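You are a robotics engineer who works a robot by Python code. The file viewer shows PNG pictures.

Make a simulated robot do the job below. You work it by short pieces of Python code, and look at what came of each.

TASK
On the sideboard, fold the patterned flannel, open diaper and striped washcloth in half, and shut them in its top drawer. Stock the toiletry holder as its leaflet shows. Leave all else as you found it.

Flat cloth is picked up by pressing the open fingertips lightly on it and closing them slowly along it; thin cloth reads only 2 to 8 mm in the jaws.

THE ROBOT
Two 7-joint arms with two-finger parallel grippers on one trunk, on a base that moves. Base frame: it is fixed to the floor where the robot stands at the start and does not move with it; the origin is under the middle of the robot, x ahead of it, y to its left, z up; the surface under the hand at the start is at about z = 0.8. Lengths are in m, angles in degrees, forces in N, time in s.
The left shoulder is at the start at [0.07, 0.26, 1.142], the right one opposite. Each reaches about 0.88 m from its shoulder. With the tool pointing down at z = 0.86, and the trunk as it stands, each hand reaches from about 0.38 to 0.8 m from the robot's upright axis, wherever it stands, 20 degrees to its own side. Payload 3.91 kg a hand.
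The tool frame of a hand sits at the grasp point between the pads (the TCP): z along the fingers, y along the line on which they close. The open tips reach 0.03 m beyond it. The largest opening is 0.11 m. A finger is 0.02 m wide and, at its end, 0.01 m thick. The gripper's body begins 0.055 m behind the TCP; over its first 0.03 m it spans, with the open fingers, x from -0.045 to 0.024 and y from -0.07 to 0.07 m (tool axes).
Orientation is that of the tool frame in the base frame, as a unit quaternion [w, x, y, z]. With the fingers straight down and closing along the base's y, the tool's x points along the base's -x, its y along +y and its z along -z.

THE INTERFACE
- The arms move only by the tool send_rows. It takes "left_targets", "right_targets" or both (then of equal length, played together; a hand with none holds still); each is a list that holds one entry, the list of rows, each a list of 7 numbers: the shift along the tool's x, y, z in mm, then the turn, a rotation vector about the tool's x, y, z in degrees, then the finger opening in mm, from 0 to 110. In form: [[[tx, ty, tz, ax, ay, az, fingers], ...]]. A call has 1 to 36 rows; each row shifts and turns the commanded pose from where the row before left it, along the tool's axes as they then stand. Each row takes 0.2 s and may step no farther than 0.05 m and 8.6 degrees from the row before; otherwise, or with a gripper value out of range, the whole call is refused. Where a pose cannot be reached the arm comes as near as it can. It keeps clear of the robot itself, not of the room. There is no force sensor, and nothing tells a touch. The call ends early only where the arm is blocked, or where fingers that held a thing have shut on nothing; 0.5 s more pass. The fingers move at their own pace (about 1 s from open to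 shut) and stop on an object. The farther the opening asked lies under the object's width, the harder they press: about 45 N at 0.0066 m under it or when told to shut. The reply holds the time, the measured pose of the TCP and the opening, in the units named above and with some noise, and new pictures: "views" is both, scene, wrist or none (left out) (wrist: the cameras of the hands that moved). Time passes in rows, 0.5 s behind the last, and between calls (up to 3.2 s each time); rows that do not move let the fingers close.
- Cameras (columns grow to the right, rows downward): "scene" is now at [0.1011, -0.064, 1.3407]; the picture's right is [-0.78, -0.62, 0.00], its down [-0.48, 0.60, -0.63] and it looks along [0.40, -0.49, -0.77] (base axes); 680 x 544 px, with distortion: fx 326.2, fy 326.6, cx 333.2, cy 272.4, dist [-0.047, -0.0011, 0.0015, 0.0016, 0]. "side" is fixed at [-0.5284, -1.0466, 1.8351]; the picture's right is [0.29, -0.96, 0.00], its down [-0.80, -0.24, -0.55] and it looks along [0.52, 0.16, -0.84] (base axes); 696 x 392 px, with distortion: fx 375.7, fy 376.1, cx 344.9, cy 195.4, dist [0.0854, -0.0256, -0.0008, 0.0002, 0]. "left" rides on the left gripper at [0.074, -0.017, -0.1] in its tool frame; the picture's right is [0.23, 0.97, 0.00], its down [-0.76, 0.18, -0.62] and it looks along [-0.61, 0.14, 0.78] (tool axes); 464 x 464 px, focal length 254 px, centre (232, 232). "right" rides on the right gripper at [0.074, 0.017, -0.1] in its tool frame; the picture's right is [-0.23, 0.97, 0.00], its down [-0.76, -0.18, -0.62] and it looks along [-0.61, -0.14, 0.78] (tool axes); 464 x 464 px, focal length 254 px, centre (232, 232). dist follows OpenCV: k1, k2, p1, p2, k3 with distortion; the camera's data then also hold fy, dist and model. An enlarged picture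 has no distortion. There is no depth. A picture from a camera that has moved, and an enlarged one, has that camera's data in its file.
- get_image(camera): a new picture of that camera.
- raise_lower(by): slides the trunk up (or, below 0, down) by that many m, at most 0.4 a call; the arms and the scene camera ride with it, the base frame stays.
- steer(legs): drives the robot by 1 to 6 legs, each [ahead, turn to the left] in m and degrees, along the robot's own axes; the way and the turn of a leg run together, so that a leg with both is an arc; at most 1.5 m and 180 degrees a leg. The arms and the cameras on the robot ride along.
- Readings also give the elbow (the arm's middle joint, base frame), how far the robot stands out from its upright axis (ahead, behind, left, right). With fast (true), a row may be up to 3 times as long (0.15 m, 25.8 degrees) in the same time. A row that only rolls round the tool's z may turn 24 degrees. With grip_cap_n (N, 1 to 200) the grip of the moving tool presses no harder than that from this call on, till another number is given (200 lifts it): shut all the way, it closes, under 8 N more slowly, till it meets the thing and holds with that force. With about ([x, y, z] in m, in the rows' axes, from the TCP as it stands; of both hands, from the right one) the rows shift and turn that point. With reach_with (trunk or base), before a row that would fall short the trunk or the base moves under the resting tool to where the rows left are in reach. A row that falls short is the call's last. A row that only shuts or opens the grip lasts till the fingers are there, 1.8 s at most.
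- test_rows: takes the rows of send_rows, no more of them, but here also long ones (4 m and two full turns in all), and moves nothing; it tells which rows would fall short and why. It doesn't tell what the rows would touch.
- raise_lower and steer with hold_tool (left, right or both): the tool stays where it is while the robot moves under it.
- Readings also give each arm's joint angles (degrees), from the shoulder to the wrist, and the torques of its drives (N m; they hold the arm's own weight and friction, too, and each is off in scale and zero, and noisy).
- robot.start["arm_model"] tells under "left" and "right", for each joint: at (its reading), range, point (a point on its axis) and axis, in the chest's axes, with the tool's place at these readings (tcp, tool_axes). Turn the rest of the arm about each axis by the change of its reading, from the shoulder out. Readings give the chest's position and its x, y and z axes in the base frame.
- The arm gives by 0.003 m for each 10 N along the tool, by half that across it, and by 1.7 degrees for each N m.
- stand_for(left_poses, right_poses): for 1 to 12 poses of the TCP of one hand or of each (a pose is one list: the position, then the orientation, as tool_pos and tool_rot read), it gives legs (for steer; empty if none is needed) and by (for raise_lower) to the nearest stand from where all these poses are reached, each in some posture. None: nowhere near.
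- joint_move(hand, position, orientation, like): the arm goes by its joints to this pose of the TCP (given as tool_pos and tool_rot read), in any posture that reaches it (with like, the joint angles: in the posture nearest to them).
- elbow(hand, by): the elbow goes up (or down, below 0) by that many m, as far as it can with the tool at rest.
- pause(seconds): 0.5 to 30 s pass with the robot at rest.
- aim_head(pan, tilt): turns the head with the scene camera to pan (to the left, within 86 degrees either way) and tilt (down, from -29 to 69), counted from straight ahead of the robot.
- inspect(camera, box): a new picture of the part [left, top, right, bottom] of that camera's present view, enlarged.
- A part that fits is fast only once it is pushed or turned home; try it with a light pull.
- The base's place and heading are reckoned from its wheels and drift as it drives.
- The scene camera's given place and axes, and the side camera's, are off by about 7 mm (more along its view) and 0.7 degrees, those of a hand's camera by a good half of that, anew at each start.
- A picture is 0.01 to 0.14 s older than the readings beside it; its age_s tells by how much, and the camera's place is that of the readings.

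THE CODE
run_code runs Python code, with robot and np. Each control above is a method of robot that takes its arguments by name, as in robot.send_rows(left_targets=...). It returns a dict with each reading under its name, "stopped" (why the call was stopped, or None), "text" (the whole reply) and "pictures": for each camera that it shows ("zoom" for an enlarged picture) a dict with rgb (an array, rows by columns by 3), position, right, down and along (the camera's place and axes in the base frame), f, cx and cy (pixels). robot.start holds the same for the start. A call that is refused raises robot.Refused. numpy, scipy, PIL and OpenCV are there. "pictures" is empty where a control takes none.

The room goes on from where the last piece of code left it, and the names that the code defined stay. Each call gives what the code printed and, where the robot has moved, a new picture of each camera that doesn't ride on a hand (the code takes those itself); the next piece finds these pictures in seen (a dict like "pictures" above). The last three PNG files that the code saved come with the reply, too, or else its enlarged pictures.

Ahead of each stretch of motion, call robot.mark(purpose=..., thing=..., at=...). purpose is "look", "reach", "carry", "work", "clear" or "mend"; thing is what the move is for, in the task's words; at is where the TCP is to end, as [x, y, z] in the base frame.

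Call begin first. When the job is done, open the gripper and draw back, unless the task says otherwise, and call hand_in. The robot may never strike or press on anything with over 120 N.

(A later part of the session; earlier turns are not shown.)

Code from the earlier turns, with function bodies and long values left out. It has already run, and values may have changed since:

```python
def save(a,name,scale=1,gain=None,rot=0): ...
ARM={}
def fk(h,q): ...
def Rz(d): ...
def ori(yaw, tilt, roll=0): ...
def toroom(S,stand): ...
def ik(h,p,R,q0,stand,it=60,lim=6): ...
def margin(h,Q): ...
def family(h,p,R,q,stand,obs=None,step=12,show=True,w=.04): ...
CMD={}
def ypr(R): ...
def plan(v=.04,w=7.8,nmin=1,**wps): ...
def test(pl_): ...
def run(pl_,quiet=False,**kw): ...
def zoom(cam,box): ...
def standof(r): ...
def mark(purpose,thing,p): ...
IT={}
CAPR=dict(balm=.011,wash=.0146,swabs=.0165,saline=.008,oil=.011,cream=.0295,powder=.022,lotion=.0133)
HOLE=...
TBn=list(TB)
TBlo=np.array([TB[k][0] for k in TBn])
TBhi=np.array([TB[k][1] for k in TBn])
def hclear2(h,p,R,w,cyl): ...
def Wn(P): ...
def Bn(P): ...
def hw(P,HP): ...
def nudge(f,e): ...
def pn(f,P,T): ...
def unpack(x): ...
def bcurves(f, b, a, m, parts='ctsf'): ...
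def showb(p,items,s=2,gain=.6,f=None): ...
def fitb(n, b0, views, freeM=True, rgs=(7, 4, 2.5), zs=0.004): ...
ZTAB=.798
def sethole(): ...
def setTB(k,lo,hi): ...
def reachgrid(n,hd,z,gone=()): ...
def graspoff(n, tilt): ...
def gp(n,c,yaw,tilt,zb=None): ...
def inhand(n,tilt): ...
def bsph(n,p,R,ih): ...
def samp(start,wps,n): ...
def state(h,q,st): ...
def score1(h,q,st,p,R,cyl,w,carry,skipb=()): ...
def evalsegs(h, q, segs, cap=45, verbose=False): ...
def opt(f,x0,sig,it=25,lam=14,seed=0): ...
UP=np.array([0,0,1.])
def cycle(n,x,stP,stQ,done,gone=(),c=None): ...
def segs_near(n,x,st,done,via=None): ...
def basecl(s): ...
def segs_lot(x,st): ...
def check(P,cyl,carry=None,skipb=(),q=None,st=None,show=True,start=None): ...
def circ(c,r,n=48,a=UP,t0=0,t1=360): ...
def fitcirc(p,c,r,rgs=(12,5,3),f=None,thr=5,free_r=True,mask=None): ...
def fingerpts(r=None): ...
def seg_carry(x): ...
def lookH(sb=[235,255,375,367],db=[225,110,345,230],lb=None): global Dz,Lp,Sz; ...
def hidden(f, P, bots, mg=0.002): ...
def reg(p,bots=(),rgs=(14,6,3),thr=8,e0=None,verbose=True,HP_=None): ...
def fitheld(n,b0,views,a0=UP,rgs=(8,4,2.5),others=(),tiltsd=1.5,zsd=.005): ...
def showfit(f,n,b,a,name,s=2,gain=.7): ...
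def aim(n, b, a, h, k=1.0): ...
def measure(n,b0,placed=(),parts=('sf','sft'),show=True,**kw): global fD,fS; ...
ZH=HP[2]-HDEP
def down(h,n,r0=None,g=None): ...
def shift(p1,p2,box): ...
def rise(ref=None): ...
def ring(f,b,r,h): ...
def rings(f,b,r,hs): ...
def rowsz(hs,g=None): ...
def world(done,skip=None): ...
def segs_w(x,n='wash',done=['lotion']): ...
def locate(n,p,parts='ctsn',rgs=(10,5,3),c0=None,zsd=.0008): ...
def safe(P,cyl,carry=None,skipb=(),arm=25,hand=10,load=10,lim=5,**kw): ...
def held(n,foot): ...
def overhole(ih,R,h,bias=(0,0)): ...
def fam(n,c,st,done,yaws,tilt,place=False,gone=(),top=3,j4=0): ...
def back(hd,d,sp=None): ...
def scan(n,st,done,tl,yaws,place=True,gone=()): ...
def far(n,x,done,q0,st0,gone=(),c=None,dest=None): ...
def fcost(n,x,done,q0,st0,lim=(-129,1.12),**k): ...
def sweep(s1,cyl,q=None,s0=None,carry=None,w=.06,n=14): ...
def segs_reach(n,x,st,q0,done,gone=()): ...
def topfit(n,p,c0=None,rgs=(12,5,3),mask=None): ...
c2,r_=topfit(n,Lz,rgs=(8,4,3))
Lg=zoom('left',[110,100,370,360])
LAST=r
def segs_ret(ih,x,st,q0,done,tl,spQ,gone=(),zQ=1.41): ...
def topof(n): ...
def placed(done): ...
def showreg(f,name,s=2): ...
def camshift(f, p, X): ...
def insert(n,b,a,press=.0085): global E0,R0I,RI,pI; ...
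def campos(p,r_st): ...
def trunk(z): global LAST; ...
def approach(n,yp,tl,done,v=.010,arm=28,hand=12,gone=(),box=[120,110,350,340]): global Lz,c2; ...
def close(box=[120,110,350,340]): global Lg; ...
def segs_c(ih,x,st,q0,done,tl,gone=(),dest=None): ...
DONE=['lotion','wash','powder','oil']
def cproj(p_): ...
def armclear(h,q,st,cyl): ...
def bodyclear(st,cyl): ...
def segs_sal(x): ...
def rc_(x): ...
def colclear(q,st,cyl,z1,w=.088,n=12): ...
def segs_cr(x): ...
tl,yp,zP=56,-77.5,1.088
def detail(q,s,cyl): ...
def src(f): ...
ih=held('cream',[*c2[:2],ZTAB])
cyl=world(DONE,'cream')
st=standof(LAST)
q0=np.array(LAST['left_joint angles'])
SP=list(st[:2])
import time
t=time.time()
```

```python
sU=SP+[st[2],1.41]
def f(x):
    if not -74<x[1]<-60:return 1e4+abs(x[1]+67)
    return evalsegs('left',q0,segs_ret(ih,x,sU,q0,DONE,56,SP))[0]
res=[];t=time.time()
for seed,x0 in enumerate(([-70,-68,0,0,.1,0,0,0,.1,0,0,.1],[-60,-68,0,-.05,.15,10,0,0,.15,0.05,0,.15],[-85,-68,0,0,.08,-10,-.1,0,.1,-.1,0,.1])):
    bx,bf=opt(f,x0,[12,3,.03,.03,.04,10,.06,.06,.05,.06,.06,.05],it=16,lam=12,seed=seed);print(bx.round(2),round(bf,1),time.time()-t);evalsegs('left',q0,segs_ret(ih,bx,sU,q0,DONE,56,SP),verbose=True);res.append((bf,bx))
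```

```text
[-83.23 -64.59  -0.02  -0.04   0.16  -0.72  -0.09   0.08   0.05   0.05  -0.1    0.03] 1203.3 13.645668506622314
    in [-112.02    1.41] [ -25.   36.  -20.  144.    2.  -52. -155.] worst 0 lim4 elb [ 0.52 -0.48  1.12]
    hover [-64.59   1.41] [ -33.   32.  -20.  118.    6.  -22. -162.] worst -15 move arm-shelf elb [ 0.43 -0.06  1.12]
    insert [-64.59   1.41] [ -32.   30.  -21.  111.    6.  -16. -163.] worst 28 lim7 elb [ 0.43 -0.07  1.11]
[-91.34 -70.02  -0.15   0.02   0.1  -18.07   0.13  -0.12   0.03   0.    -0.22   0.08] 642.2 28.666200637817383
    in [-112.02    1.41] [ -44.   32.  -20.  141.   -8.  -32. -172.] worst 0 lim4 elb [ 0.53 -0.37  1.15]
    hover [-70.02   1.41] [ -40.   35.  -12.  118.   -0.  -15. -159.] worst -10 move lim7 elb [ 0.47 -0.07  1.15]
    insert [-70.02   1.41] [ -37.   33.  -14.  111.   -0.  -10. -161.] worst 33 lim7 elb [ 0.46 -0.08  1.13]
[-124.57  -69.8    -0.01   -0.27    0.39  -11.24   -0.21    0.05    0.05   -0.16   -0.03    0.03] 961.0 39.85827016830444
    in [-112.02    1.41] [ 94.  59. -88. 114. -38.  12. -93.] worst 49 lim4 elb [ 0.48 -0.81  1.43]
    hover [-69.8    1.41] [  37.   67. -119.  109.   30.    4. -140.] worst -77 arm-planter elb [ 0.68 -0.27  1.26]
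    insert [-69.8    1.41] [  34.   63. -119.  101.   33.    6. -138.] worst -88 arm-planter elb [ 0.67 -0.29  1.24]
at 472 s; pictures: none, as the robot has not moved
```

```python
for k,a,b in zip(TBn,TBlo,TBhi):print(k,a.round(2),b.round(2))
def qline(qa,qb,s,n=8,carry=None,cyl=cyl):
    for t in np.linspace(0,1,n):
        q=np.array(qa)+(np.array(qb)-qa)*t;p,R=state('left',q,s);sc=score1('left',q,s,p,R,cyl,.057,carry);ax=R@ih[1][1]
        print(round(t,2),q.round(),p.round(2),np.round(ypr(R)),'lean',round(np.degrees(np.arccos(ax[2]))),[(round(a if l[:3]=='arm' else a/3),l) for a,l in sc],toroom(fk('left',q)[2][3][None],s)[0].round(2))
qF=np.array([-28,40,-42,116,35,-28,-155.])
qline(q0,qF,sU,11,ih);print();qline(q0,qF,SP+[-68,1.41],11,ih)
```

```text
side [ 0.37 -0.39  0.  ] [0.93 1.12 0.8 ]
shelf [ 0.61 -0.6   1.09] [0.94 0.83 1.12]
towel [ 0.66 -0.58  1.1 ] [ 0.9  -0.3   1.18]
planter [ 0.62 -0.36  1.1 ] [0.94 0.02 1.25]
wall [ 0.93 -3.    0.  ] [1.2 3.  3. ]
tab [ 0.14 -1.66  0.75] [ 0.93 -0.4   0.8 ]
desk [-0.8 -1.8  0.7] [ 0.12 -0.56  0.78]
carton [-0.35 -1.05  0.78] [-0.1  -0.74  1.23]
jar [-0.41 -0.73  0.78] [-0.31 -0.63  0.92]
holder [ 0.2  -0.65  0.79] [ 0.49 -0.48  0.83]
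stacks [ 0.71 -0.38  0.8 ] [ 0.92 -0.13  0.84]
code290:5: RuntimeWarning: invalid value encountered in arccos
  print(round(t,2),q.round(),p.round(2),np.round(ypr(R)),'lean',round(np.degrees(np.arccos(ax[2]))),[(round(a if l[:3]=='arm' else a/3),l) for a,l in sc],toroom(fk('left',q)[2][3][None],s)[0].round(2))
Traceback (most recent call last):
  File "code290", line 7, in <module>
    qline(q0,qF,sU,11,ih);print();qline(q0,qF,SP+[-68,1.41],11,ih)
    ~~~~~^^^^^^^^^^^^^^^^
  File "code290", line 5, in qline
    print(round(t,2),q.round(),p.round(2),np.round(ypr(R)),'lean',round(np.degrees(np.arccos(ax[2]))),[(round(a if l[:3]=='arm' else a/3),l) for a,l in sc],toroom(fk('left',q)[2][3][None],s)[0].round(2))
                                                                  ~~~~~^^^^^^^^^^^^^^^^^^^^^^^^^^^^^^
ValueError: cannot convert float NaN to integer
at 472 s; pictures: none, as the robot has not moved
```

```python
def qline(qa,qb,s,n=8,carry=None,cyl=cyl):
    for t in np.linspace(0,1,n):
        q=np.array(qa)+(np.array(qb)-qa)*t;p,R=state('left',q,s);sc=score1('left',q,s,p,R,cyl,.057,carry);ax=R@ih[1][1]
        print(round(t,2),q.round(),p.round(2),np.round(ypr(R)),'lean',round(np.degrees(np.arccos(min(1,ax[2])))),[(round(a if l[:3]=='arm' else a/3),l) for a,l in sc],toroom(fk('left',q)[2][3][None],s)[0].round(2))
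qline(q0,qF,sU,11,ih);print();qline(q0,qF,SP+[-68,1.41],11,ih)
```

```text
0.0 [  75.   82. -108.   29.   -8.   25.  -73.] [ 0.82 -1.08  1.19] [-77.  56.  -0.] lean 0 [(79, 'arm-wall'), (49, 'hand-wall'), (27, 'lim4'), (76, 'load-wall')] [ 0.59 -0.7   1.38]
0.1 [  65.   78. -101.   38.   -4.   19.  -81.] [ 0.73 -1.12  1.12] [-86.  54.   7.] lean 6 [(149, 'arm-wall'), (135, 'hand-wall'), (36, 'lim4'), (168, 'load-wall')] [ 0.58 -0.72  1.36]
0.2 [ 55.  74. -95.  46.   0.  14. -89.] [ 0.63 -1.13  1.05] [-95.  52.  11.] lean 10 [(69, 'arm-leaflet'), (70, 'hand-leaflet'), (44, 'lim4'), (153, 'load-leaflet')] [ 0.56 -0.73  1.33]
0.3 [ 44.  69. -88.  55.   5.   9. -98.] [ 0.53 -1.11  0.97] [-105.   51.   12.] lean 11 [(-24, 'arm-leaflet'), (-21, 'hand-leaflet'), (53, 'lim4'), (56, 'load-leaflet')] [ 0.55 -0.73  1.29]
0.4 [  34.   65.  -82.   64.    9.    4. -106.] [ 0.44 -1.06  0.91] [-114.   51.   11.] lean 10 [(-39, 'arm-leaflet'), (-59, 'hand-leaflet'), (62, 'lim4'), (-51, 'load-leaflet')] [ 0.54 -0.72  1.26]
0.5 [  24.   61.  -75.   73.   13.   -2. -114.] [ 0.36 -1.    0.87] [-121.   52.    9.] lean 8 [(10, 'arm-leaflet'), (-56, 'hand-leaflet'), (58, 'lim7'), (-65, 'load-leaflet')] [ 0.54 -0.7   1.22]
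0.6 [  13.   57.  -68.   81.   18.   -7. -122.] [ 0.3  -0.93  0.84] [-125.   53.    6.] lean 6 [(33, 'arm-saline'), (10, 'hand-leaflet'), (50, 'lim7'), (-37, 'load-tab')] [ 0.53 -0.67  1.19]
0.7 [   3.   53.  -62.   90.   22.  -12. -130.] [ 0.25 -0.87  0.84] [-127.   54.    3.] lean 3 [(14, 'arm-saline'), (-13, 'hand-saline'), (42, 'lim7'), (-44, 'load-tab')] [ 0.53 -0.63  1.16]
0.8 [  -7.   48.  -55.   99.   26.  -17. -139.] [ 0.22 -0.81  0.84] [-126.   54.    0.] lean 1 [(-19, 'arm-lotion'), (-2, 'hand-saline'), (33, 'lim7'), (-38, 'load-tab')] [ 0.53 -0.58  1.14]
0.9 [ -18.   44.  -49.  107.   31.  -23. -147.] [ 0.21 -0.75  0.86] [-123.   53.   -2.] lean 3 [(-6, 'arm-powder'), (-3, 'hand-powder'), (25, 'lim7'), (-22, 'load-tab')] [ 0.53 -0.52  1.13]
1.0 [ -28.   40.  -42.  116.   35.  -28. -155.] [ 0.22 -0.71  0.88] [-118.   50.   -2.] lean 6 [(1, 'arm-shelf'), (-6, 'hand-oil'), (17, 'lim7'), (-1, 'load-tab')] [ 0.53 -0.47  1.13]

0.0 [  75.   82. -108.   29.   -8.   25.  -73.] [ 1.13 -0.34  1.19] [-33.  56.  -0.] lean 0 [(-132, 'arm-wall'), (-152, 'hand-wall'), (27, 'lim4'), (-87, 'load-wall')] [ 0.7  -0.23  1.38]
0.1 [  65.   78. -101.   38.   -4.   19.  -81.] [ 1.09 -0.44  1.12] [-42.  54.   7.] lean 6 [(-109, 'arm-wall'), (-157, 'hand-wall'), (36, 'lim4'), (-129, 'load-wall')] [ 0.7  -0.25  1.36]
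0.2 [ 55.  74. -95.  46.   0.  14. -89.] [ 1.02 -0.51  1.05] [-51.  52.  11.] lean 10 [(-72, 'arm-planter'), (-134, 'hand-wall'), (44, 'lim4'), (-135, 'load-wall')] [ 0.7  -0.27  1.33]
0.3 [ 44.  69. -88.  55.   5.   9. -98.] [ 0.94 -0.56  0.97] [-61.  51.  12.] lean 11 [(-106, 'arm-towel'), (-65, 'hand-shelf'), (53, 'lim4'), (-49, 'load-wall')] [ 0.69 -0.28  1.29]
0.4 [  34.   65.  -82.   64.    9.    4. -106.] [ 0.84 -0.59  0.91] [-70.  51.  11.] lean 10 [(-98, 'arm-planter'), (-4, 'hand-shelf'), (62, 'lim4'), (33, 'load-tab')] [ 0.68 -0.27  1.26]
0.5 [  24.   61.  -75.   73.   13.   -2. -114.] [ 0.74 -0.61  0.87] [-77.  52.   9.] lean 8 [(-105, 'arm-planter'), (40, 'hand-tab'), (58, 'lim7'), (-11, 'load-tab')] [ 0.66 -0.26  1.22]
0.6 [  13.   57.  -68.   81.   18.   -7. -122.] [ 0.65 -0.6   0.84] [-81.  53.   6.] lean 6 [(-86, 'arm-planter'), (17, 'hand-tab'), (50, 'lim7'), (-37, 'load-tab')] [ 0.63 -0.25  1.19]
0.7 [   3.   53.  -62.   90.   22.  -12. -130.] [ 0.57 -0.59  0.84] [-83.  54.   3.] lean 3 [(-57, 'arm-planter'), (11, 'hand-tab'), (42, 'lim7'), (-44, 'load-tab')] [ 0.6  -0.22  1.16]
0.8 [  -7.   48.  -55.   99.   26.  -17. -139.] [ 0.51 -0.56  0.84] [-82.  54.   0.] lean 1 [(-31, 'arm-shelf'), (-16, 'hand-holder'), (33, 'lim7'), (-38, 'load-tab')] [ 0.57 -0.18  1.14]
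0.9 [ -18.   44.  -49.  107.   31.  -23. -147.] [ 0.46 -0.53  0.86] [-79.  53.  -2.] lean 3 [(1, 'arm-shelf'), (0, 'hand-holder'), (25, 'lim7'), (-48, 'load-holder')] [ 0.53 -0.14  1.13]
1.0 [ -28.   40.  -42.  116.   35.  -28. -155.] [ 0.44 -0.49  0.88] [-74.  50.  -2.] lean 6 [(40, 'arm-shelf'), (19, 'hand-holder'), (17, 'lim7'), (-36, 'load-holder')] [ 0.49 -0.1   1.13]
at 472 s; pictures: none, as the robot has not moved
```

```python
from scipy.optimize import minimize
def jpath(x,hd):
    Q=np.reshape(x,(-1,7));return Q
def nullv(q):
    p,R,P,A=fk('left',q);J=np.vstack([np.cross(A,p-P).T,.25*A.T]);return np.linalg.svd(J)[2][-1]
def qpen(q,s,cap=45,skipb=()):
    p,R=state('left',q,s);sc=score1('left',q,s,p,R,cyl,.057,ih,skipb);v=np.array([a for a,l in sc]);lean=np.degrees(np.arccos(min(1,(R@ih[1][1])[2])))
    return (np.clip(cap-v,0,None)**2).sum()/60+max(0,lean-12)**2*.02,min(sc)
def jcost(x,hd,qH,verbose=False):
    Q=[q0]+list(np.reshape(x,(3,7)))+[qH];S=[sU,sU,SP+[hd,1.41],SP+[hd,1.41]];c=0
    for i in range(4):
        a,b=Q[i],Q[i+1];w=(99,'');nl=0
        for t in (.125,.375,.625,.875,1):
            q=a+(b-a)*t;pe,m=qpen(q,S[i],skipb=('holder',) if i==3 and t==1 else ());c+=pe;w=min(w,m)
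            if t in(.125,.625):nl+=(nullv(q)@(b-a))**2/2
        c+=nl*.02+((b-a)**2).sum()*.001
        if verbose:print(i,b.round(),w,'null',round(nl**.5),state('left',b,S[i])[0].round(2),np.round(ypr(state('left',b,S[i])[1])))
        if i==1:
            w=(99,'')
            for t in(.25,.5,.75,1):pe,m=qpen(b,SP+[sU[2]+(hd-sU[2])*t,1.41],cap=55);c+=pe;w=min(w,m)
            if verbose:print(' turn',w)
    return c
hd=-70;sQ=SP+[hd,1.41];Rq=ori(-72,56);pq=overhole(ih,Rq,.03)
qH,e=ik('left',pq,Rq,np.array([-28,40,-42,116,35,-28,-155.]),sQ,60,lim=1);print(qH.round(),e)
t=time.time();x0=np.r_[[55,55,-70,80,-20,10,-105],[10,25,-35,115,0,-15,-150],[-10,25,-30,120,10,-25,-155.]];print(jcost(x0,hd,qH,True),time.time()-t)
sol=minimize(jcost,x0,args=(hd,qH),method='L-BFGS-B',options=dict(maxiter=40,eps=.2,maxfun=1100));print(jcost(sol.x,hd,qH,True),time.time()-t)
```

```text
[ -32.   38.  -41.  124.   44.  -27. -165.] 7.488138246050442e-05
0 [  55.   55.  -70.   80.  -20.   10. -105.] (np.float64(-30.40334788434822), 'load-leaflet') null 52 [ 0.13 -1.09  1.09] [-153.   62.  -10.]
1 [  10.   25.  -35.  115.    0.  -15. -150.] (np.float64(-86.58874064554328), 'load-carton') null 50 [-0.05 -0.87  1.14] [-148.   94.   -4.]
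 turn (41.0, 'arm-shelf')
2 [ -10.   25.  -30.  120.   10.  -25. -155.] (47.0, 'arm-shelf') null 3 [ 0.38 -0.71  1.03] [-92.  76. -10.]
3 [ -32.   38.  -41.  124.   44.  -27. -165.] (np.float64(-61.19026135541927), 'load-wash') null 25 [ 0.44 -0.51  0.93] [-72.  56.  -0.]
1474.8193080248307 0.04374432563781738
0 [  54.   58.  -69.   78.  -21.   11. -105.] (np.float64(41.72484438008797), 'load-leaflet') null 53 [ 0.17 -1.1   1.09] [-149.   60.  -10.]
1 [   4.   25.  -39.  110.    5.  -33. -150.] (46.0, 'arm-wash') null 50 [-0.02 -0.86  1.  ] [-138.   68.   -7.]
 turn (50.0, 'arm-wash')
2 [   6.   16.  -49.  124.    7.  -35. -157.] (np.float64(44.92229303396425), 'lim7') null 3 [ 0.2  -0.76  1.13] [-111.   83.  -11.]
3 [ -32.   38.  -41.  124.   44.  -27. -165.] (np.float64(-21.65805106996859), 'load-wash') null 10 [ 0.44 -0.51  0.93] [-72.  56.  -0.]
287.88551138177627 40.20259213447571
at 472 s; pictures: none, as the robot has not moved
```

```python
rg=np.random.default_rng(1);RNG=ARM['left']['rng']
def allfam(p,R,s,cyl,n=25,step=15):
    out=[]
    for k in range(n):
        q,e=ik('left',p,R,rg.uniform(RNG[:,0],RNG[:,1])*.8,s,40,lim=1)
        if e<1e-3 and all(abs(q-x).max()>step*1.2 for x in out):out+=family('left',p,R,q,s,show=False,step=step)+[q]
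    res=[]
    for q in out:
        (d,nm),S=armclear('left',q,s,cyl);m=margin('left',q[None]);res.append((round(min(d*1000,m*3,60)),round(d*1000),nm,round(m),q.round().astype(int).tolist(),S[4,:3].round(2).tolist()))
    return sorted(res,key=lambda x:-x[0])
t=time.time()
for hd in (-112,-95,-75,-58):
    for y in (-30,-15,0,20,40,60,180,-150,-135):
        p,R=gp('cream',HOLE['cream'],y,56,ZH);hc=hclear2('left',p,R,.064,cyl)
        if hc[0]<.002:continue
        r=allfam(p,R,SP+[hd,1.41],cyl,n=14)
        if r and r[0][0]>10:print(hd,y,round(hc[0]*1000),r[0])
print(time.time()-t)
```

```text
2.5153825283050537
at 472 s; pictures: none, as the robot has not moved
```

```python
def wp6(v):return (np.array(v[:3]),ori(*v[3:6]))
def segs_f(x,ih=ih,q0=q0,sU=sU,cyl=cyl,tl=56):
    yq,hd=x[:2];V=np.reshape(x[2:],(-1,6));sQ=SP+[hd,1.41];Rq=ori(yq,tl);pq=overhole(ih,Rq,.009);wl=2*CAPR[ih[0]]
    return [dict(name='in',st=sU,cyl=cyl,w=wl,n=14,wps=[wp6(V[0]),wp6(V[1])],carry=ih),dict(name='hover',st=sQ,cyl=cyl,w=wl,n=11,wps=[wp6(V[2]),(pq+UP*.025,Rq),(pq,Rq)],carry=ih,skipb=('holder',)),dict(name='insert',st=sQ,cyl=cyl,w=wl+.008,n=1,wps=[(pq-UP*.036,Rq)])]
def ff(x):
    V=np.reshape(x[2:],(-1,6));pen=max(0,x[1]+62)**2+max(0,-80-x[1])**2+(np.clip(abs(V[:,4]-56)-22,0,None)**2).sum()*.2+(np.clip(abs(V[:,5])-15,0,None)**2).sum()*.2
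    return evalsegs('left',q0,segs_f(x))[0]+pen
def cma(f,x0,sig,T=45,lam=16,seed=0,S=None):
    n=len(x0);rg=np.random.default_rng(seed);mu=lam//2;w=np.log(mu+.5)-np.log(np.arange(1,mu+1));w/=w.sum();me=1/(w**2).sum();sig=np.array(sig,float)
    cc=(4+me/n)/(n+4+2*me/n);cs=(me+2)/(n+me+5);c1=2/((n+1.3)**2+me)*2;cm=min(1-c1,2*(me-2+1/me)/((n+2)**2+me)*2);ds=1+cs
    S=S or dict(m=np.zeros(n),s=1.,C=np.eye(n),pc=np.zeros(n),ps=np.zeros(n),bx=np.array(x0,float),bf=f(np.array(x0,float)),x0=np.array(x0,float),k=0);t=time.time();rg=np.random.default_rng(seed+S['k'])
    while time.time()-t<T:
        ev,U=np.linalg.eigh(S['C']);Z=rg.normal(size=(lam,n));Y=Z@(U*np.sqrt(ev)).T;X=S['x0']+(S['m']+S['s']*Y)*sig;F=np.array([f(x) for x in X]);k=np.argsort(F)[:mu]
        if F[k[0]]<S['bf']:S['bx'],S['bf']=X[k[0]].copy(),F[k[0]]
        y=w@Y[k];S['m']=S['m']+S['s']*y;S['ps']=(1-cs)*S['ps']+np.sqrt(cs*(2-cs)*me)*(U@(w@Z[k]));S['pc']=(1-cc)*S['pc']+np.sqrt(cc*(2-cc)*me)*y
        S['C']=(1-c1-cm)*S['C']+c1*np.outer(S['pc'],S['pc'])+cm*(Y[k].T*w)@Y[k];S['s']*=np.exp(cs/ds*(np.linalg.norm(S['ps'])/np.sqrt(n)-1));S['k']+=1
    return S
x0=np.r_[-75,-72,[.5,-.95,1.19,-110,70,0],[.1,-.85,1.08,-140,78,-10],[.44,-.54,1.02,-80,75,-10]]
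sg=np.r_[8,4,[.05,.05,.03,10,8,8]*3]
print(ff(x0));evalsegs('left',q0,segs_f(x0),verbose=True)
S1=cma(ff,x0,sg,T=80);print(S1['k'],S1['bf'],S1['bx'].round(2));evalsegs('left',q0,segs_f(S1['bx']),verbose=True)
```

```text
3225.1599605822325
    in [-112.02    1.41] [  62.   50. -139.  124.   73.  -25. -128.] worst 7 lim3 elb [ 0.45 -0.8   1.27]
    hover [-72.     1.41] [   4.   50.  -99.  118.   80.  -29. -154.] worst -99 arm-planter elb [ 0.59 -0.24  1.14]
    insert [-72.     1.41] [   4.   48. -100.  109.   77.  -28. -146.] worst -45 arm-shelf elb [ 0.58 -0.25  1.13]
74 603.7272081174137 [ -69.99  -82.44    0.52   -0.93    1.21 -118.43   72.2    -3.1    -0.02   -0.92    1.07 -163.28   76.56   -6.21    0.44   -0.32    0.91  -38.26   86.57
  -20.57]
    in [-112.02    1.41] [  73.   41. -128.   98.   36.   -6. -102.] worst 43 lim3 elb [ 0.39 -0.84  1.3 ]
    hover [-82.44   1.41] [ -41.   37.  -40.  120.   56.  -19. -161.] worst -35 arm-shelf elb [ 0.51 -0.15  1.16]
    insert [-82.44   1.41] [ -39.   35.  -41.  112.   54.  -16. -156.] worst 33 arm-shelf elb [ 0.5  -0.16  1.14]
at 472 s; pictures: none, as the robot has not moved
```

```python
def selfmove(q,s,amount,n=6,h='left'):
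    # travel along the self-motion; amount>0 lowers the elbow (deg of joint path)
    p,R=state(h,q,s);out=[];v0=None
    for i in range(n):
        v=nullv(q)
        if v0 is None:
            if fk(h,q+v)[2][3][2]>fk(h,q-v)[2][3][2]:v=-v
        elif v@v0<0:v=-v
        v0=v;q,e=ik(h,p,R,q+v*amount/n,s,10,lim=0);out.append(q)
    return out,p,R
def evale(x,verbose=False,cap=45):
    S=segs_f(x[1:]);c1,w1,T1,Q=evalsegs('left',q0,S[:1],verbose=verbose);qs,p,R=selfmove(Q[-1],sU,x[0]);sc=[]
    for q in qs:sc+=score1('left',q,sU,p,R,cyl,.057,ih)
    v=np.array([a for a,l in sc]);c2=(np.clip(cap-v,0,None)**2).sum()/60;z=[fk('left',q)[2][3][2] for q in [Q[-1]]+qs];c2+=np.clip(np.diff(z)+.004,0,None).sum()*3000
    if verbose:print('    elbow',np.round(z,3),qs[-1].round(),min(sc))
    c3,w3,T3,Q3=evalsegs('left',qs[-1],[dict(S[0],wps=[])]+S[1:],verbose=verbose);return c1+c2+c3
def ff2(x):
    V=np.reshape(x[3:],(-1,6));pen=max(0,x[2]+62)**2+max(0,-80-x[2])**2+(np.clip(abs(V[:,4]-56)-22,0,None)**2).sum()*.2+(np.clip(abs(V[:,5])-15,0,None)**2).sum()*.2
    return evale(x)+pen
x0=np.r_[130,-75,-72,[.5,-.97,1.19,-110,70,0],[.12,-.88,1.06,-135,75,-10],[.44,-.54,1.02,-80,78,-10]]
print(evale(x0,True));sg2=np.r_[15,sg]
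S2=cma(ff2,x0,sg2,T=100);print(S2['k'],S2['bf'],S2['bx'].round(2));evale(S2['bx'],True)
```

```text
in [-112.02    1.41] [  61.   53. -135.  119.   67.  -28. -122.] worst 27 lim3 elb [ 0.47 -0.79  1.27]
    elbow [-0.139 -0.156 -0.173 -0.192 -0.212 -0.235 -0.261] [  -2.   49.  -38.  121.   14.  -23. -133.] (14.0, 'arm-shelf')
    hover [-72.     1.41] [ -33.   39.  -39.  120.   40.  -22. -161.] worst -62 move arm-planter elb [ 0.5  -0.11  1.14]
    insert [-72.     1.41] [ -31.   37.  -40.  112.   39.  -18. -158.] worst 43 lim7 elb [ 0.49 -0.12  1.13]
1616.227175154442
80 20.414168749870964 [ 134.74  -91.71  -63.27    0.58   -1.09    1.24 -100.41   65.1     9.22    0.07   -0.89    1.04 -127.34   75.63  -11.2     0.49   -0.5     1.02  -81.03
   75.86   -5.35]
    in [-112.02    1.41] [  50.   45. -119.  114.   69.  -38. -128.] worst 44 lim5 elb [ 0.42 -0.78  1.21]
    elbow [-0.197 -0.22  -0.244 -0.269 -0.296 -0.323 -0.348] [  -5.   26.  -23.  117.    6.  -28. -148.] (46.0, 'arm-wash')
    hover [-63.27   1.41] [ -29.   41.  -24.  117.    1.  -18. -157.] worst 43 load-wash elb [ 0.48 -0.07  1.14]
    insert [-63.27   1.41] [ -27.   38.  -26.  109.    1.  -13. -158.] worst 41 lim7 elb [ 0.47 -0.08  1.12]
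at 472 s; pictures: none, as the robot has not moved
```

```python
D1=DONE+['cream'];D2=D1+['swabs'];D3=D2+['saline']
for hd in (-62,-66,-70,-74):
    s=SP+[hd,1.41];print('heading',hd)
    for tl_ in (0,10,20):
        print('  swabs pick t',tl_,scan('swabs',s,D1,tl_,range(-210,30,15),place=False))
    for tl_ in (0,10,20):
        print('  swabs place t',tl_,scan('swabs',s,D1,tl_,range(-240,60,15)))
    print('  saline pick',scan('saline',s,D2,10,range(-240,60,15),place=False))
    print('  saline place',scan('saline',s,D2,10,range(-240,60,15)))
```

```text
heading -62
  swabs pick t 0 
  swabs pick t 10 
  swabs pick t 20 
  swabs place t 0 y-225:33 y-210:41 y-195:44 y-180:47 y-165:50h y-150:52h y-135:55 y-120:48h y-105:40h y-90:46h y-75:43h y-60:42h y-45:44 y-30:47 y-15:50h y0:52h y15:52h y30:51h y45:42
  swabs place t 10 y-210:36h y-195:36h y-180:45 y-165:38 y-150:32 y-135:31 y-120:33 y-105:34 y-90:34 y-75:35 y-60:39h y-45:48 y-30:39 y-15:41 y0:44 y15:48 y30:36h y45:36h
  swabs place t 20 y-195:40h y-180:28 y-165:20h y-105:20 y-90:23 y-75:26 y-60:36h y-45:21 y0:18 y15:27 y30:20h
  saline pick y-210:24 y-195:46 y-180:60 y-165:60 y-150:60 y-135:60 y-120:60 y-105:60 y-90:60 y-75:60 y-60:58 y-45:52 y-30:46 y-15:39 y0:35 y15:32 y30:29 y45:26
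  saline place y-225:43 y-210:52 y-195:54 y-180:57 y-165:53 y-150:48 y-135:46 y-120:50 y-105:58 y-90:59 y-75:53 y-60:39 y-45:32 y-30:34 y-15:37 y0:40 y15:44 y30:49 y45:42
heading -66
  swabs pick t 0 
  swabs pick t 10 
  swabs pick t 20 
  swabs place t 0 y-225:35 y-210:39 y-195:42 y-180:45 y-165:47 y-150:50h y-135:51 y-120:48h y-105:40h y-90:43 y-75:40 y-60:38 y-45:40 y-30:42 y-15:45 y0:47 y15:50h y30:51h y45:39
  swabs place t 10 y-210:36h y-195:36h y-180:41 y-165:34 y-150:28 y-135:29 y-120:30 y-105:31 y-90:31 y-75:30 y-60:39h y-45:51h y-30:40 y-15:34 y0:37 y15:40 y30:36h y45:36h
  swabs place t 20 y-195:40h y-180:32 y-165:20h y-150:24 y-105:22 y-90:25 y-75:21 y-60:28 y15:22 y30:20h
  saline pick y-240:49 y-210:31 y-195:53 y-180:60 y-165:60 y-150:60 y-135:60 y-120:60 y-105:60 y-90:60 y-75:60 y-60:60 y-45:60 y-30:57 y-15:52 y0:45 y15:38 y30:35 y45:34
  saline place y-225:45 y-210:49 y-195:52 y-180:55 y-165:48 y-150:44 y-135:43 y-120:48 y-105:56 y-90:53 y-75:51 y-60:38 y-45:29 y-30:27 y-15:30 y0:33 y15:38 y30:42 y45:40
heading -70
  swabs pick t 0 
  swabs pick t 10 
  swabs pick t 20 
  swabs place t 0 y-225:36 y-210:37 y-195:40 y-180:42 y-165:45 y-150:47 y-135:48 y-120:46h y-105:40h y-90:41 y-75:39 y-60:37 y-45:35 y-30:37 y-15:39 y0:41 y15:43 y30:45 y45:35
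  swabs place t 10 y-225:16 y-210:36h y-195:36h y-180:38 y-165:31 y-150:25 y-135:27 y-120:28 y-105:28 y-90:27 y-75:28 y-60:40h y-45:51h y-30:43 y-15:38 y0:36 y15:37 y30:36h y45:36h
  swabs place t 20 y-195:40h y-180:32 y-165:20h y-150:28 y-135:18 y-105:18 y-90:35 y-75:44h y15:21 y30:20h
  saline pick y-240:45 y-210:38 y-195:60 y-180:60 y-165:60 y-150:60 y-135:60 y-120:60 y-105:60 y-90:60 y-75:60 y-60:60 y-45:60 y-30:60 y-15:60 y0:58 y15:55 y30:50 y45:49
  saline place y-240:18 y-225:47 y-210:48 y-195:51 y-180:51 y-165:44 y-150:40 y-135:41 y-120:47 y-105:51 y-90:47 y-75:43 y-60:38 y-45:30 y-30:26 y-15:25 y0:26 y15:30 y30:34 y45:38
heading -74
  swabs pick t 0 
  swabs pick t 10 
  swabs pick t 20 y-15:24
  swabs place t 0 y-225:32 y-210:35 y-195:38 y-180:40 y-165:42 y-150:45 y-135:46 y-120:44 y-105:40h y-90:40 y-75:38 y-60:36 y-45:35 y-30:33 y-15:33 y0:35 y15:36 y30:37 y45:33
  swabs place t 10 y-225:17 y-210:36h y-195:36h y-180:35 y-165:28 y-150:24 y-135:25 y-120:26 y-105:25 y-90:23 y-75:29 y-60:40h y-45:42 y-30:42 y-15:43 y0:42 y15:44 y30:36h y45:36h
  swabs place t 20 y-195:40h y-180:29 y-165:20h y-150:24 y-135:19 y-90:19 y-75:44h y-60:36h y-45:48h y15:18 y30:20h
  saline pick y-240:46 y-210:45 y-195:60 y-180:60 y-165:60 y-150:60 y-135:60 y-120:60 y-105:60 y-90:60 y-75:60 y-60:60 y-45:60 y-30:60 y-15:60 y0:60 y15:59 y30:53 y45:58
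  saline place y-240:23 y-225:52 y-210:46 y-195:49 y-180:48 y-165:40 y-150:37 y-135:38 y-120:48 y-105:45 y-90:42 y-75:34 y-60:31 y-45:31 y-30:29 y-15:30 y0:32 y15:36 y30:40 y45:37
at 472 s; pictures: none, as the robot has not moved
```

```python
for hd in (-64,-70,-76,-84,-95):
    print('heading',hd)
    for z in (1.2,1.28,1.35,1.41):
        s=SP+[hd,z]
        for tl_ in (10,15,20):
            o_=scan('swabs',s,D1,tl_,range(-150,30,15),place=False)
            if o_:print('  swabs pick z',z,'t',tl_,o_)
```

```text
heading -64
heading -70
heading -76
  swabs pick z 1.35 t 15 y-15:17 y0:26
  swabs pick z 1.35 t 20 y-15:16 y0:27
  swabs pick z 1.41 t 20 y-30:17 y-15:25
heading -84
  swabs pick z 1.28 t 10 y0:19 y15:16
  swabs pick z 1.28 t 15 y0:19 y15:19
  swabs pick z 1.28 t 20 y0:20 y15:21
  swabs pick z 1.35 t 10 y-60:17 y-45:19 y-30:21 y-15:25 y0:29 y15:27
  swabs pick z 1.35 t 15 y-45:16 y-30:18 y-15:23 y0:30 y15:29
  swabs pick z 1.35 t 20 y-30:16 y-15:21 y0:30 y15:30
  swabs pick z 1.41 t 10 y-45:26 y-30:30
  swabs pick z 1.41 t 15 y-45:25 y-30:29 y-15:33 y0:42
  swabs pick z 1.41 t 20 y-45:16 y-30:26 y-15:32 y0:42
heading -95
  swabs pick z 1.2 t 15 y-60:17 y-45:30
  swabs pick z 1.2 t 20 y-45:18 y-30:38
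  swabs pick z 1.28 t 10 y15:18
  swabs pick z 1.28 t 15 y15:18
  swabs pick z 1.28 t 20 y15:18
  swabs pick z 1.35 t 10 y-105:22 y-90:23 y-75:24 y-60:26 y-45:28 y-30:32 y-15:36 y0:41 y15:44
  swabs pick z 1.35 t 15 y-60:17 y-45:24 y-30:27 y-15:32 y0:40 y15:47
  swabs pick z 1.35 t 20 y-30:28 y-15:34 y0:39 y15:48
  swabs pick z 1.41 t 10 y-90:33 y-75:36 y-60:40 y-45:45 y-30:48 y-15:52 y0:56 y15:60
  swabs pick z 1.41 t 15 y-60:24 y-45:34 y-30:46 y-15:51 y0:57 y15:60
  swabs pick z 1.41 t 20 y-45:21 y-30:37 y-15:48 y0:57 y15:60
at 472 s; pictures: none, as the robot has not moved
```

```python
for hd in (-82,-86,-90):
    s=SP+[hd,1.41];print('heading',hd)
    for tl_ in (0,5,10,15):
        print('  swabs pick t',tl_,scan('swabs',s,D1,tl_,range(-120,60,15),place=False))
        print('  swabs place t',tl_,scan('swabs',s,D1,tl_,range(-240,60,15)))
    print('  saline place',scan('saline',s,D2,10,range(-240,60,15)))
    print('  balm place',scan('balm',s,D3,10,range(-240,60,15)))
    print('  cream place',scan('cream',s,DONE,56,range(-90,-40,5)))
    for k in ('cream','swabs','saline','balm'):print('   ',k,(Rz(hd).T@np.r_[HOLE[k]-SP,0])[:2].round(3),end='')
    print()
```

```text
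heading -82
  swabs pick t 0 
  swabs place t 0 y-225:30 y-210:32 y-195:34 y-180:36 y-165:38 y-150:40 y-135:41 y-120:42 y-105:40h y-90:40 y-75:39 y-60:38 y-45:37 y-30:37 y-15:36 y0:36 y15:36 y30:40 y45:33
  swabs pick t 5 
  swabs place t 5 y-240:19 y-225:29 y-210:37 y-195:38 y-180:33 y-165:29 y-150:25 y-135:23 y-120:22 y-105:24 y-90:27 y-75:35 y-60:40h y-45:38 y-30:37 y-15:39 y0:42 y15:43 y30:44h y45:46h
  swabs pick t 10 
  swabs place t 10 y-225:16 y-210:36h y-195:36h y-180:30 y-165:24 y-150:22 y-135:25 y-120:23 y-105:22 y-90:18 y-75:31 y-60:37 y-45:39 y-30:31 y-15:30 y0:33 y15:37 y30:36h y45:36h
  swabs pick t 15 y-45:21 y-30:25 y-15:30
  swabs place t 15 y-210:24h y-195:28h y-180:33 y-165:26 y-150:27 y-135:20 y-75:16 y-60:19 y15:24 y30:24h y45:24h
  saline place y-240:30 y-225:54 y-210:43 y-195:46 y-180:44 y-165:35 y-150:31 y-135:35 y-120:37 y-105:36 y-90:37 y-75:23 y0:20 y15:26 y30:36 y45:37
  balm place y-240:48h y-225:60h y-210:60 y-195:60 y-180:50 y-165:50 y-150:49 y-135:54 y-120:53 y-105:35 y-90:30 y-75:23 y-60:17 y-45:16 y-30:18 y-15:22 y0:26 y15:31 y30:38 y45:41
  cream place y-85:42 y-80:45 y-75:43 y-70:41 y-65:44 y-60:40 y-55:33 y-50:29 y-45:22
    cream [0.243 0.349]    swabs [0.237 0.279]    saline [0.232 0.217]    balm [0.226 0.156]
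heading -86
  swabs pick t 0 
  swabs place t 0 y-225:30 y-210:32 y-195:34 y-180:36 y-165:37 y-150:38 y-135:39 y-120:40 y-105:40h y-90:42 y-75:43h y-60:42h y-45:42 y-30:42 y-15:42 y0:43 y15:42 y30:42 y45:36
  swabs pick t 5 
  swabs place t 5 y-240:23 y-225:26 y-210:36 y-195:36 y-180:30 y-165:26 y-150:23 y-135:20 y-120:19 y-105:21 y-90:27 y-75:38 y-60:34 y-45:36 y-30:42 y-15:43 y0:45 y15:46 y30:43h y45:46h
  swabs pick t 10 y-60:28 y-45:31 y-30:34 y-15:38
  swabs place t 10 y-210:36h y-195:35h y-180:29 y-165:24 y-150:23 y-135:24 y-120:18 y-105:16 y-90:20 y-75:32 y-60:38h y-45:33 y-30:31 y-15:31 y0:34 y15:36 y30:36h y45:36h
  swabs pick t 15 y-60:17 y-45:28 y-30:33 y-15:38 y0:45
  swabs place t 15 y-210:24h y-195:28h y-180:34 y-165:27 y-150:28 y-135:18 y15:27 y30:24h y45:24h
  saline place y-240:31 y-225:48 y-210:42 y-195:43 y-180:41 y-165:34 y-150:29 y-135:32 y-120:33 y-105:32 y-90:28 y0:24 y15:32 y30:36 y45:38
  balm place y-240:48h y-225:60h y-210:59 y-195:56 y-180:53 y-165:49 y-150:48 y-135:49 y-120:49 y-105:28 y-90:19 y-45:16 y-30:20 y-15:25 y0:30 y15:35 y30:37 y45:38
  cream place y-90:17 y-85:26 y-80:36 y-75:43 y-70:49 y-65:46 y-60:46 y-55:36 y-50:34 y-45:26
    cream [0.218 0.365]    swabs [0.217 0.295]    saline [0.216 0.233]    balm [0.215 0.172]
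heading -90
  swabs pick t 0 
  swabs place t 0 y-240:42h y-225:31 y-210:33 y-195:35 y-180:36 y-165:37 y-150:38 y-135:39 y-120:39 y-105:39h y-90:39 y-75:39 y-60:39 y-45:39 y-30:38 y-15:37 y0:35 y15:32 y30:38 y45:41
  swabs pick t 5 
  swabs place t 5 y-240:27 y-225:19 y-210:37 y-195:35 y-180:29 y-165:25 y-150:21 y-135:19 y-120:19 y-105:19 y-90:26 y-75:36 y-60:30 y-45:37 y-30:38 y-15:39 y0:40 y15:41 y30:43h y45:43
  swabs pick t 10 y-75:30 y-60:32 y-45:35 y-30:40 y-15:46 y0:50
  swabs place t 10 y-210:36h y-195:35h y-180:30 y-165:25 y-150:26 y-135:21 y-75:21 y-60:34 y-45:31 y-30:31 y-15:31 y0:32 y15:34 y30:36h y45:36h
  swabs pick t 15 y-60:21 y-45:31 y-30:40 y-15:47 y0:52 y15:56
  swabs place t 15 y-210:23h y-195:28h y-180:34 y-165:28 y-150:28 y-135:17 y15:26 y30:24h y45:24h
  saline place y-240:31 y-225:43 y-210:41 y-195:38 y-180:36 y-165:32 y-150:26 y0:16 y15:28 y30:36 y45:40
  balm place y-240:48h y-225:57 y-210:54 y-195:51 y-180:49 y-165:47 y-150:45 y-135:44 y-120:44 y-105:19 y0:17 y15:22 y30:37 y45:39
  cream place y-80:21 y-75:44 y-70:50 y-65:52 y-60:51 y-55:41 y-50:35 y-45:32
    cream [0.192 0.379]    swabs [0.196 0.309]    saline [0.199 0.247]    balm [0.203 0.186]
at 472 s; pictures: none, as the robot has not moved
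```

```python
def ff3(x):
    x=x.copy();x[2]=-87;V=np.reshape(x[3:],(-1,6));pen=(np.clip(abs(V[:,4]-56)-24,0,None)**2).sum()*.2+(np.clip(abs(V[:,5])-15,0,None)**2).sum()*.2
    return evale(x)+pen
x0=S2['bx'].copy();x0[1]=-68;x0[2]=-87;x0[9:15]=[.14,-.9,1.05,-120,75,-11];x0[15:21]=[.47,-.52,1.02,-70,75,-8]
print(evale(x0,True))
S3=cma(ff3,x0,sg2*.6,T=150);xb=S3['bx'].copy();xb[2]=-87;print(S3['k'],S3['bf'],xb.round(2));evale(xb,True)
```

```text
in [-112.02    1.41] [  49.   50. -122.  118.   78.  -38. -131.] worst 17 lim5 elb [ 0.46 -0.77  1.23]
    elbow [-0.184 -0.203 -0.222 -0.244 -0.267 -0.293 -0.321] [  -9.   34.  -24.  120.   17.  -30. -145.] (34.0, 'arm-shelf')
    hover [-87.     1.41] [ -52.   23.  -20.  120.   42.  -15. -162.] worst -9 arm-shelf elb [ 0.45 -0.12  1.17]
    insert [-87.     1.41] [ -49.   22.  -21.  112.   41.  -11. -159.] worst 39 lim7 elb [ 0.44 -0.13  1.15]
425.16638695842573
117 23.640243371482704 [ 140.8   -74.97  -87.      0.73   -1.05    1.23  -94.72   62.04    1.1     0.08   -1.05    1.06 -104.52   65.28  -15.25    0.51   -0.53    0.95  -48.43
   63.06  -15.54]
    in [-112.02    1.41] [  71.   42. -115.   99.   19.  -64.  -69.] worst 81 lim4 elb [ 0.39 -0.84  1.3 ]
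    elbow [-0.11  -0.15  -0.191 -0.233 -0.274 -0.312 -0.342] [  17.   17.  -23.   99.   20.  -51. -149.] (np.float64(68.17641411400774), 'lim7')
    hover [-87.     1.41] [ -52.   31.  -25.  120.   43.  -13. -159.] worst 37 lim1 elb [ 0.5  -0.14  1.18]
    insert [-87.     1.41] [ -49.   30.  -26.  112.   42.   -9. -156.] worst 49 lim7 elb [ 0.49 -0.15  1.17]
at 472 s; pictures: none, as the robot has not moved
```

```python
S=segs_f(xb[1:]);Rq=ori(xb[1],56);pq=overhole(ih,Rq,.009,(.002,0))
mark('carry','cream',pq)
trunk(1.41)
Lh=zoom('left',[100,100,380,380]);print(LAST['left_grip_width']);save(np.hstack([Lg['rgb'],Lh['rgb']]),'a.png',1.2,.55)
V=np.reshape(xb[3:],(-1,6))
P=plan(v=.04,left=[(*wp6(V[0]),0),(*wp6(V[1]),0)]);q1,W1=check(P,cyl,ih);test(P)
```

```text
trunk [   0.061   -0.331 -112.023    1.408] None q [76.9, 82.0, -110.1, 29.4, -7.9, 24.6, -72.4] tcp [ 0.8186 -1.0863  1.186 ]
0.0559
21 rows; q [  71.   42. -114.  100.   19.  -64.  -69.] maxdq 16 {'lim4': 27, 'lim3': 33, 'lim2': 44}
test: every row is in reach
at 476 s; pictures: scene, side, a.png
```

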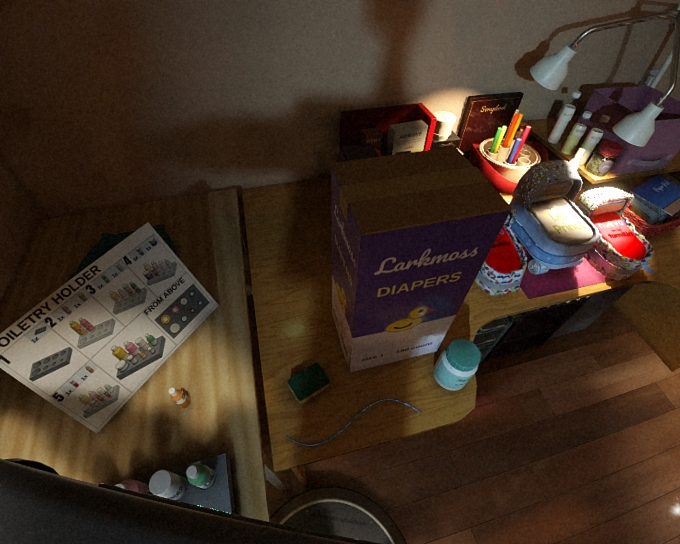

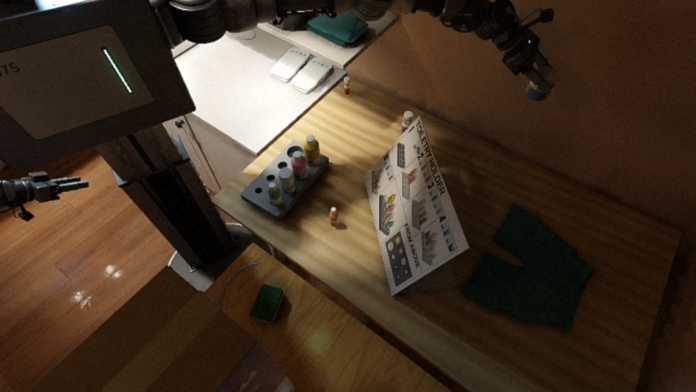

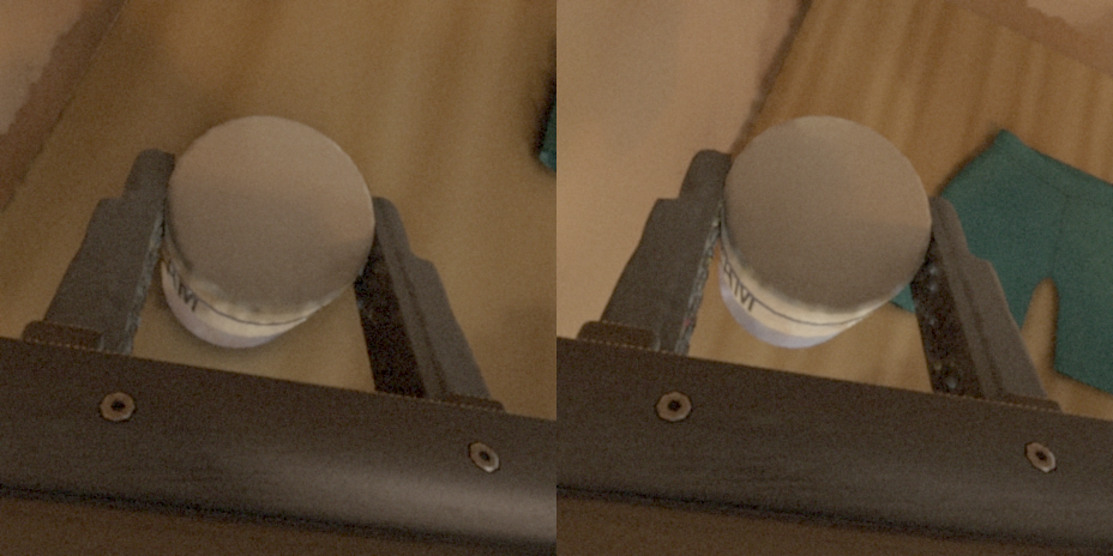

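```python
safe(P,cyl,ih,arm=45,hand=30,load=30)
run(P,quiet=True);q=np.array(LAST['left_joint angles']);sN=standof(LAST);print(q,np.round(sN,3),LAST['left_grip_width'])
for amt in (110,125,140,155):
    qs,p,R=selfmove(q,sN,amt,n=8);print(amt,qs[-1].round(),'dz',round(fk('left',qs[-1])[2][3][2]-fk('left',q)[2][3][2],3),min(min(score1('left',k,sN,p,R,cyl,.057,ih)) for k in qs))
print({k:LAST[k] for k in LAST if 'elbow' in k})
```

```text
21 rows; q [  71.   42. -114.  100.   19.  -64.  -69.] maxdq 16 {'lim4': 27, 'lim3': 33, 'lim2': 44}
[  70.1   42.6 -113.4  100.4   20.1  -64.   -71.5] [   0.061   -0.331 -112.023    1.408] 0.0559
110 [  23.   29.  -40.  100.   24.  -54. -133.] dz -0.192 (110.0, 'arm-lotion')
125 [  19.   23.  -31.  100.   22.  -52. -142.] dz -0.214 (82.0, 'arm-lotion')
140 [  16.   16.  -22.  100.   20.  -51. -151.] dz -0.231 (np.float64(63.93597971047075), 'lim7')
155 [  14.    9.  -13.  101.   17.  -50. -159.] dz -0.243 (np.float64(37.52953579590755), 'lim7')
{'left_elbow': [0.031, -0.927, 1.296], 'right_elbow': [-0.393, 0.126, 1.231]}
at 481 s; pictures: scene, side
```

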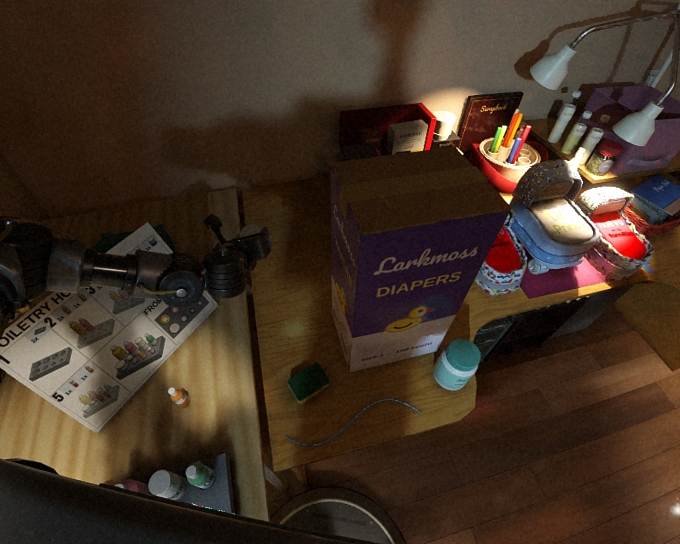

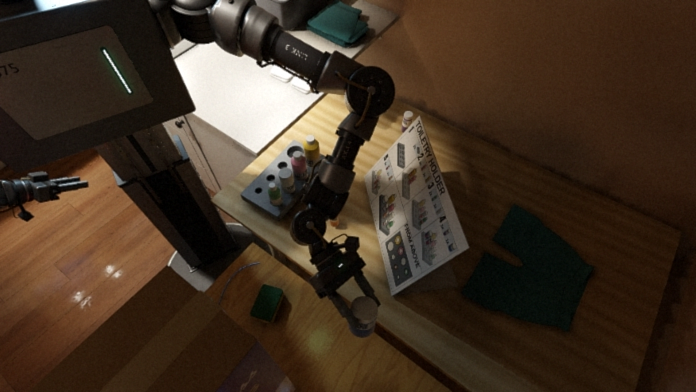

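```python
qs,p,R=selfmove(q,sN,138,n=8);qe=qs[-1];print(qe.round(),fk('left',qe)[2][3][2]-fk('left',q)[2][3][2])
for hd in (-89,-87,-85):
    s=SP+[hd,1.408];sweep(s,cyl,q=qe,carry=ih);st_=state('left',qe,s);print(st_[0].round(3),np.round(ypr(st_[1])))
    old=CMD['left'];CMD['left']=st_
    P2=plan(v=.04,left=[(*wp6(V[2]),0),(pq+UP*.025,Rq,0),(pq,Rq,0)]);CMD['left']=old;check(P2,cyl,ih,skipb=('holder',),q=qe,st=s,start=st_)
print(basecl(SP))
```

```text
[  16.   17.  -23.  100.   20.  -51. -150.] -0.22934756043005722
sweep {'load-leaflet': 34, 'arm-wash': 49, 'arm-lotion': 52, 'hand-leaflet': 54, 'body-tab': 88}
[ 0.36  -0.978  1.064] [-81.  65. -15.]
19 rows; q [ -55.   30.  -22.  120.   42.  -12. -158.] maxdq 6 {'lim1': 9, 'load-wash': 11, 'lim4': 17, 'hand-wash': 17, 'lim7': 18, 'load-leaflet': 35, 'arm-planter': 46, 'arm-shelf': 48, 'arm-wash': 58}
sweep {'load-leaflet': 26, 'hand-leaflet': 47, 'arm-wash': 49, 'arm-lotion': 52, 'body-tab': 88}
[ 0.382 -0.967  1.064] [-79.  65. -15.]
19 rows; q [ -53.   30.  -22.  120.   41.  -13. -159.] maxdq 6 {'lim1': 11, 'lim7': 11, 'load-wash': 13, 'hand-wash': 17, 'lim4': 17, 'load-leaflet': 27, 'arm-planter': 48, 'arm-shelf': 53, 'arm-wash': 64}
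sweep {'load-leaflet': 19, 'hand-leaflet': 41, 'arm-wash': 49, 'arm-lotion': 52, 'body-tab': 88}
[ 0.404 -0.955  1.064] [-77.  65. -15.]
18 rows; q [ -51.   31.  -23.  120.   40.  -14. -160.] maxdq 6 {'lim7': 11, 'load-wash': 13, 'lim1': 14, 'hand-wash': 17, 'lim4': 18, 'load-leaflet': 20, 'hand-leaflet': 42, 'arm-planter': 51, 'arm-shelf': 57}
{'sb': 0.052, 'leg': 0.062, 'desk': 0.025}
at 481 s; pictures: none, as the robot has not moved
```

```python
p0,R0=CMD['left']
for d in ([0,.06,.0],[0,.06,.02],[-.02,.05,.02],[-.03,.07,.02]):
    Pp=plan(v=.04,left=[(p0+d,R0,0)]);qq,_=check(Pp,cyl,ih,show=False);qs,p,R=selfmove(qq,sN,135,n=8);qe=qs[-1];print(d,qe.round(),round(fk('left',qe)[2][3][2]-fk('left',qq)[2][3][2],3),min(min(score1('left',k,sN,p,R,cyl,.057,ih)) for k in qs))
    s=SP+[-87,1.408];sweep(s,cyl,q=qe,carry=ih);st_=state('left',qe,s)
    old=CMD['left'];CMD['left']=st_
    P2=plan(v=.04,left=[(*wp6(V[2]),0),(pq+UP*.025,Rq,0),(pq,Rq,0)]);CMD['left']=old;check(P2,cyl,ih,skipb=('holder',),q=qe,st=s,start=st_)
```

```text
[0, 0.06, 0.0] [  16.   25.  -41.  109.   40.  -56. -150.] -0.231 (np.float64(65.83890202263237), 'lim7')
sweep {'arm-wash': 54, 'arm-shelf': 59, 'arm-lotion': 66, 'load-leaflet': 73, 'body-tab': 88}
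18 rows; q [ -41.   44.  -48.  119.   64.  -16. -155.] maxdq 6 {'arm-planter': -20, 'arm-shelf': -12, 'lim5': 5, 'load-wash': 8, 'lim7': 14, 'lim4': 17, 'hand-wash': 17}
[0, 0.06, 0.02] [  18.   26.  -42.  112.   42.  -59. -152.] -0.237 (np.float64(60.290581500972934), 'lim7')
sweep {'arm-shelf': 53, 'arm-wash': 59, 'arm-lotion': 74, 'load-leaflet': 83, 'body-tab': 88}
18 rows; q [ -40.   45.  -51.  119.   67.  -16. -155.] maxdq 6 {'arm-planter': -25, 'arm-shelf': -18, 'lim5': 2, 'load-wash': 8, 'lim7': 13, 'lim4': 15, 'hand-wash': 17}
[-0.02, 0.05, 0.02] [  19.   22.  -40.  108.   41.  -58. -155.] -0.232 (np.float64(51.33749229925397), 'lim7')
sweep {'arm-wash': 54, 'arm-lotion': 63, 'load-leaflet': 81, 'body-tab': 88}
18 rows; q [ -42.   43.  -48.  119.   64.  -16. -155.] maxdq 6 {'arm-planter': -19, 'arm-shelf': -8, 'lim5': 5, 'load-wash': 8, 'lim7': 11, 'lim4': 16, 'hand-wash': 16, 'arm-wash': 69}
[-0.03, 0.07, 0.02] [  25.   26.  -55.  110.   56.  -61. -155.] -0.225 (np.float64(51.1621928853053), 'lim7')
sweep {'arm-shelf': 58, 'arm-wash': 72, 'body-tab': 88}
18 rows; q [ -38.   45.  -54.  119.   68.  -17. -155.] maxdq 7 {'arm-shelf': -37, 'arm-planter': -28, 'lim5': 0, 'load-wash': 5, 'lim7': 8, 'hand-wash': 17}
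at 481 s; pictures: none, as the robot has not moved
```

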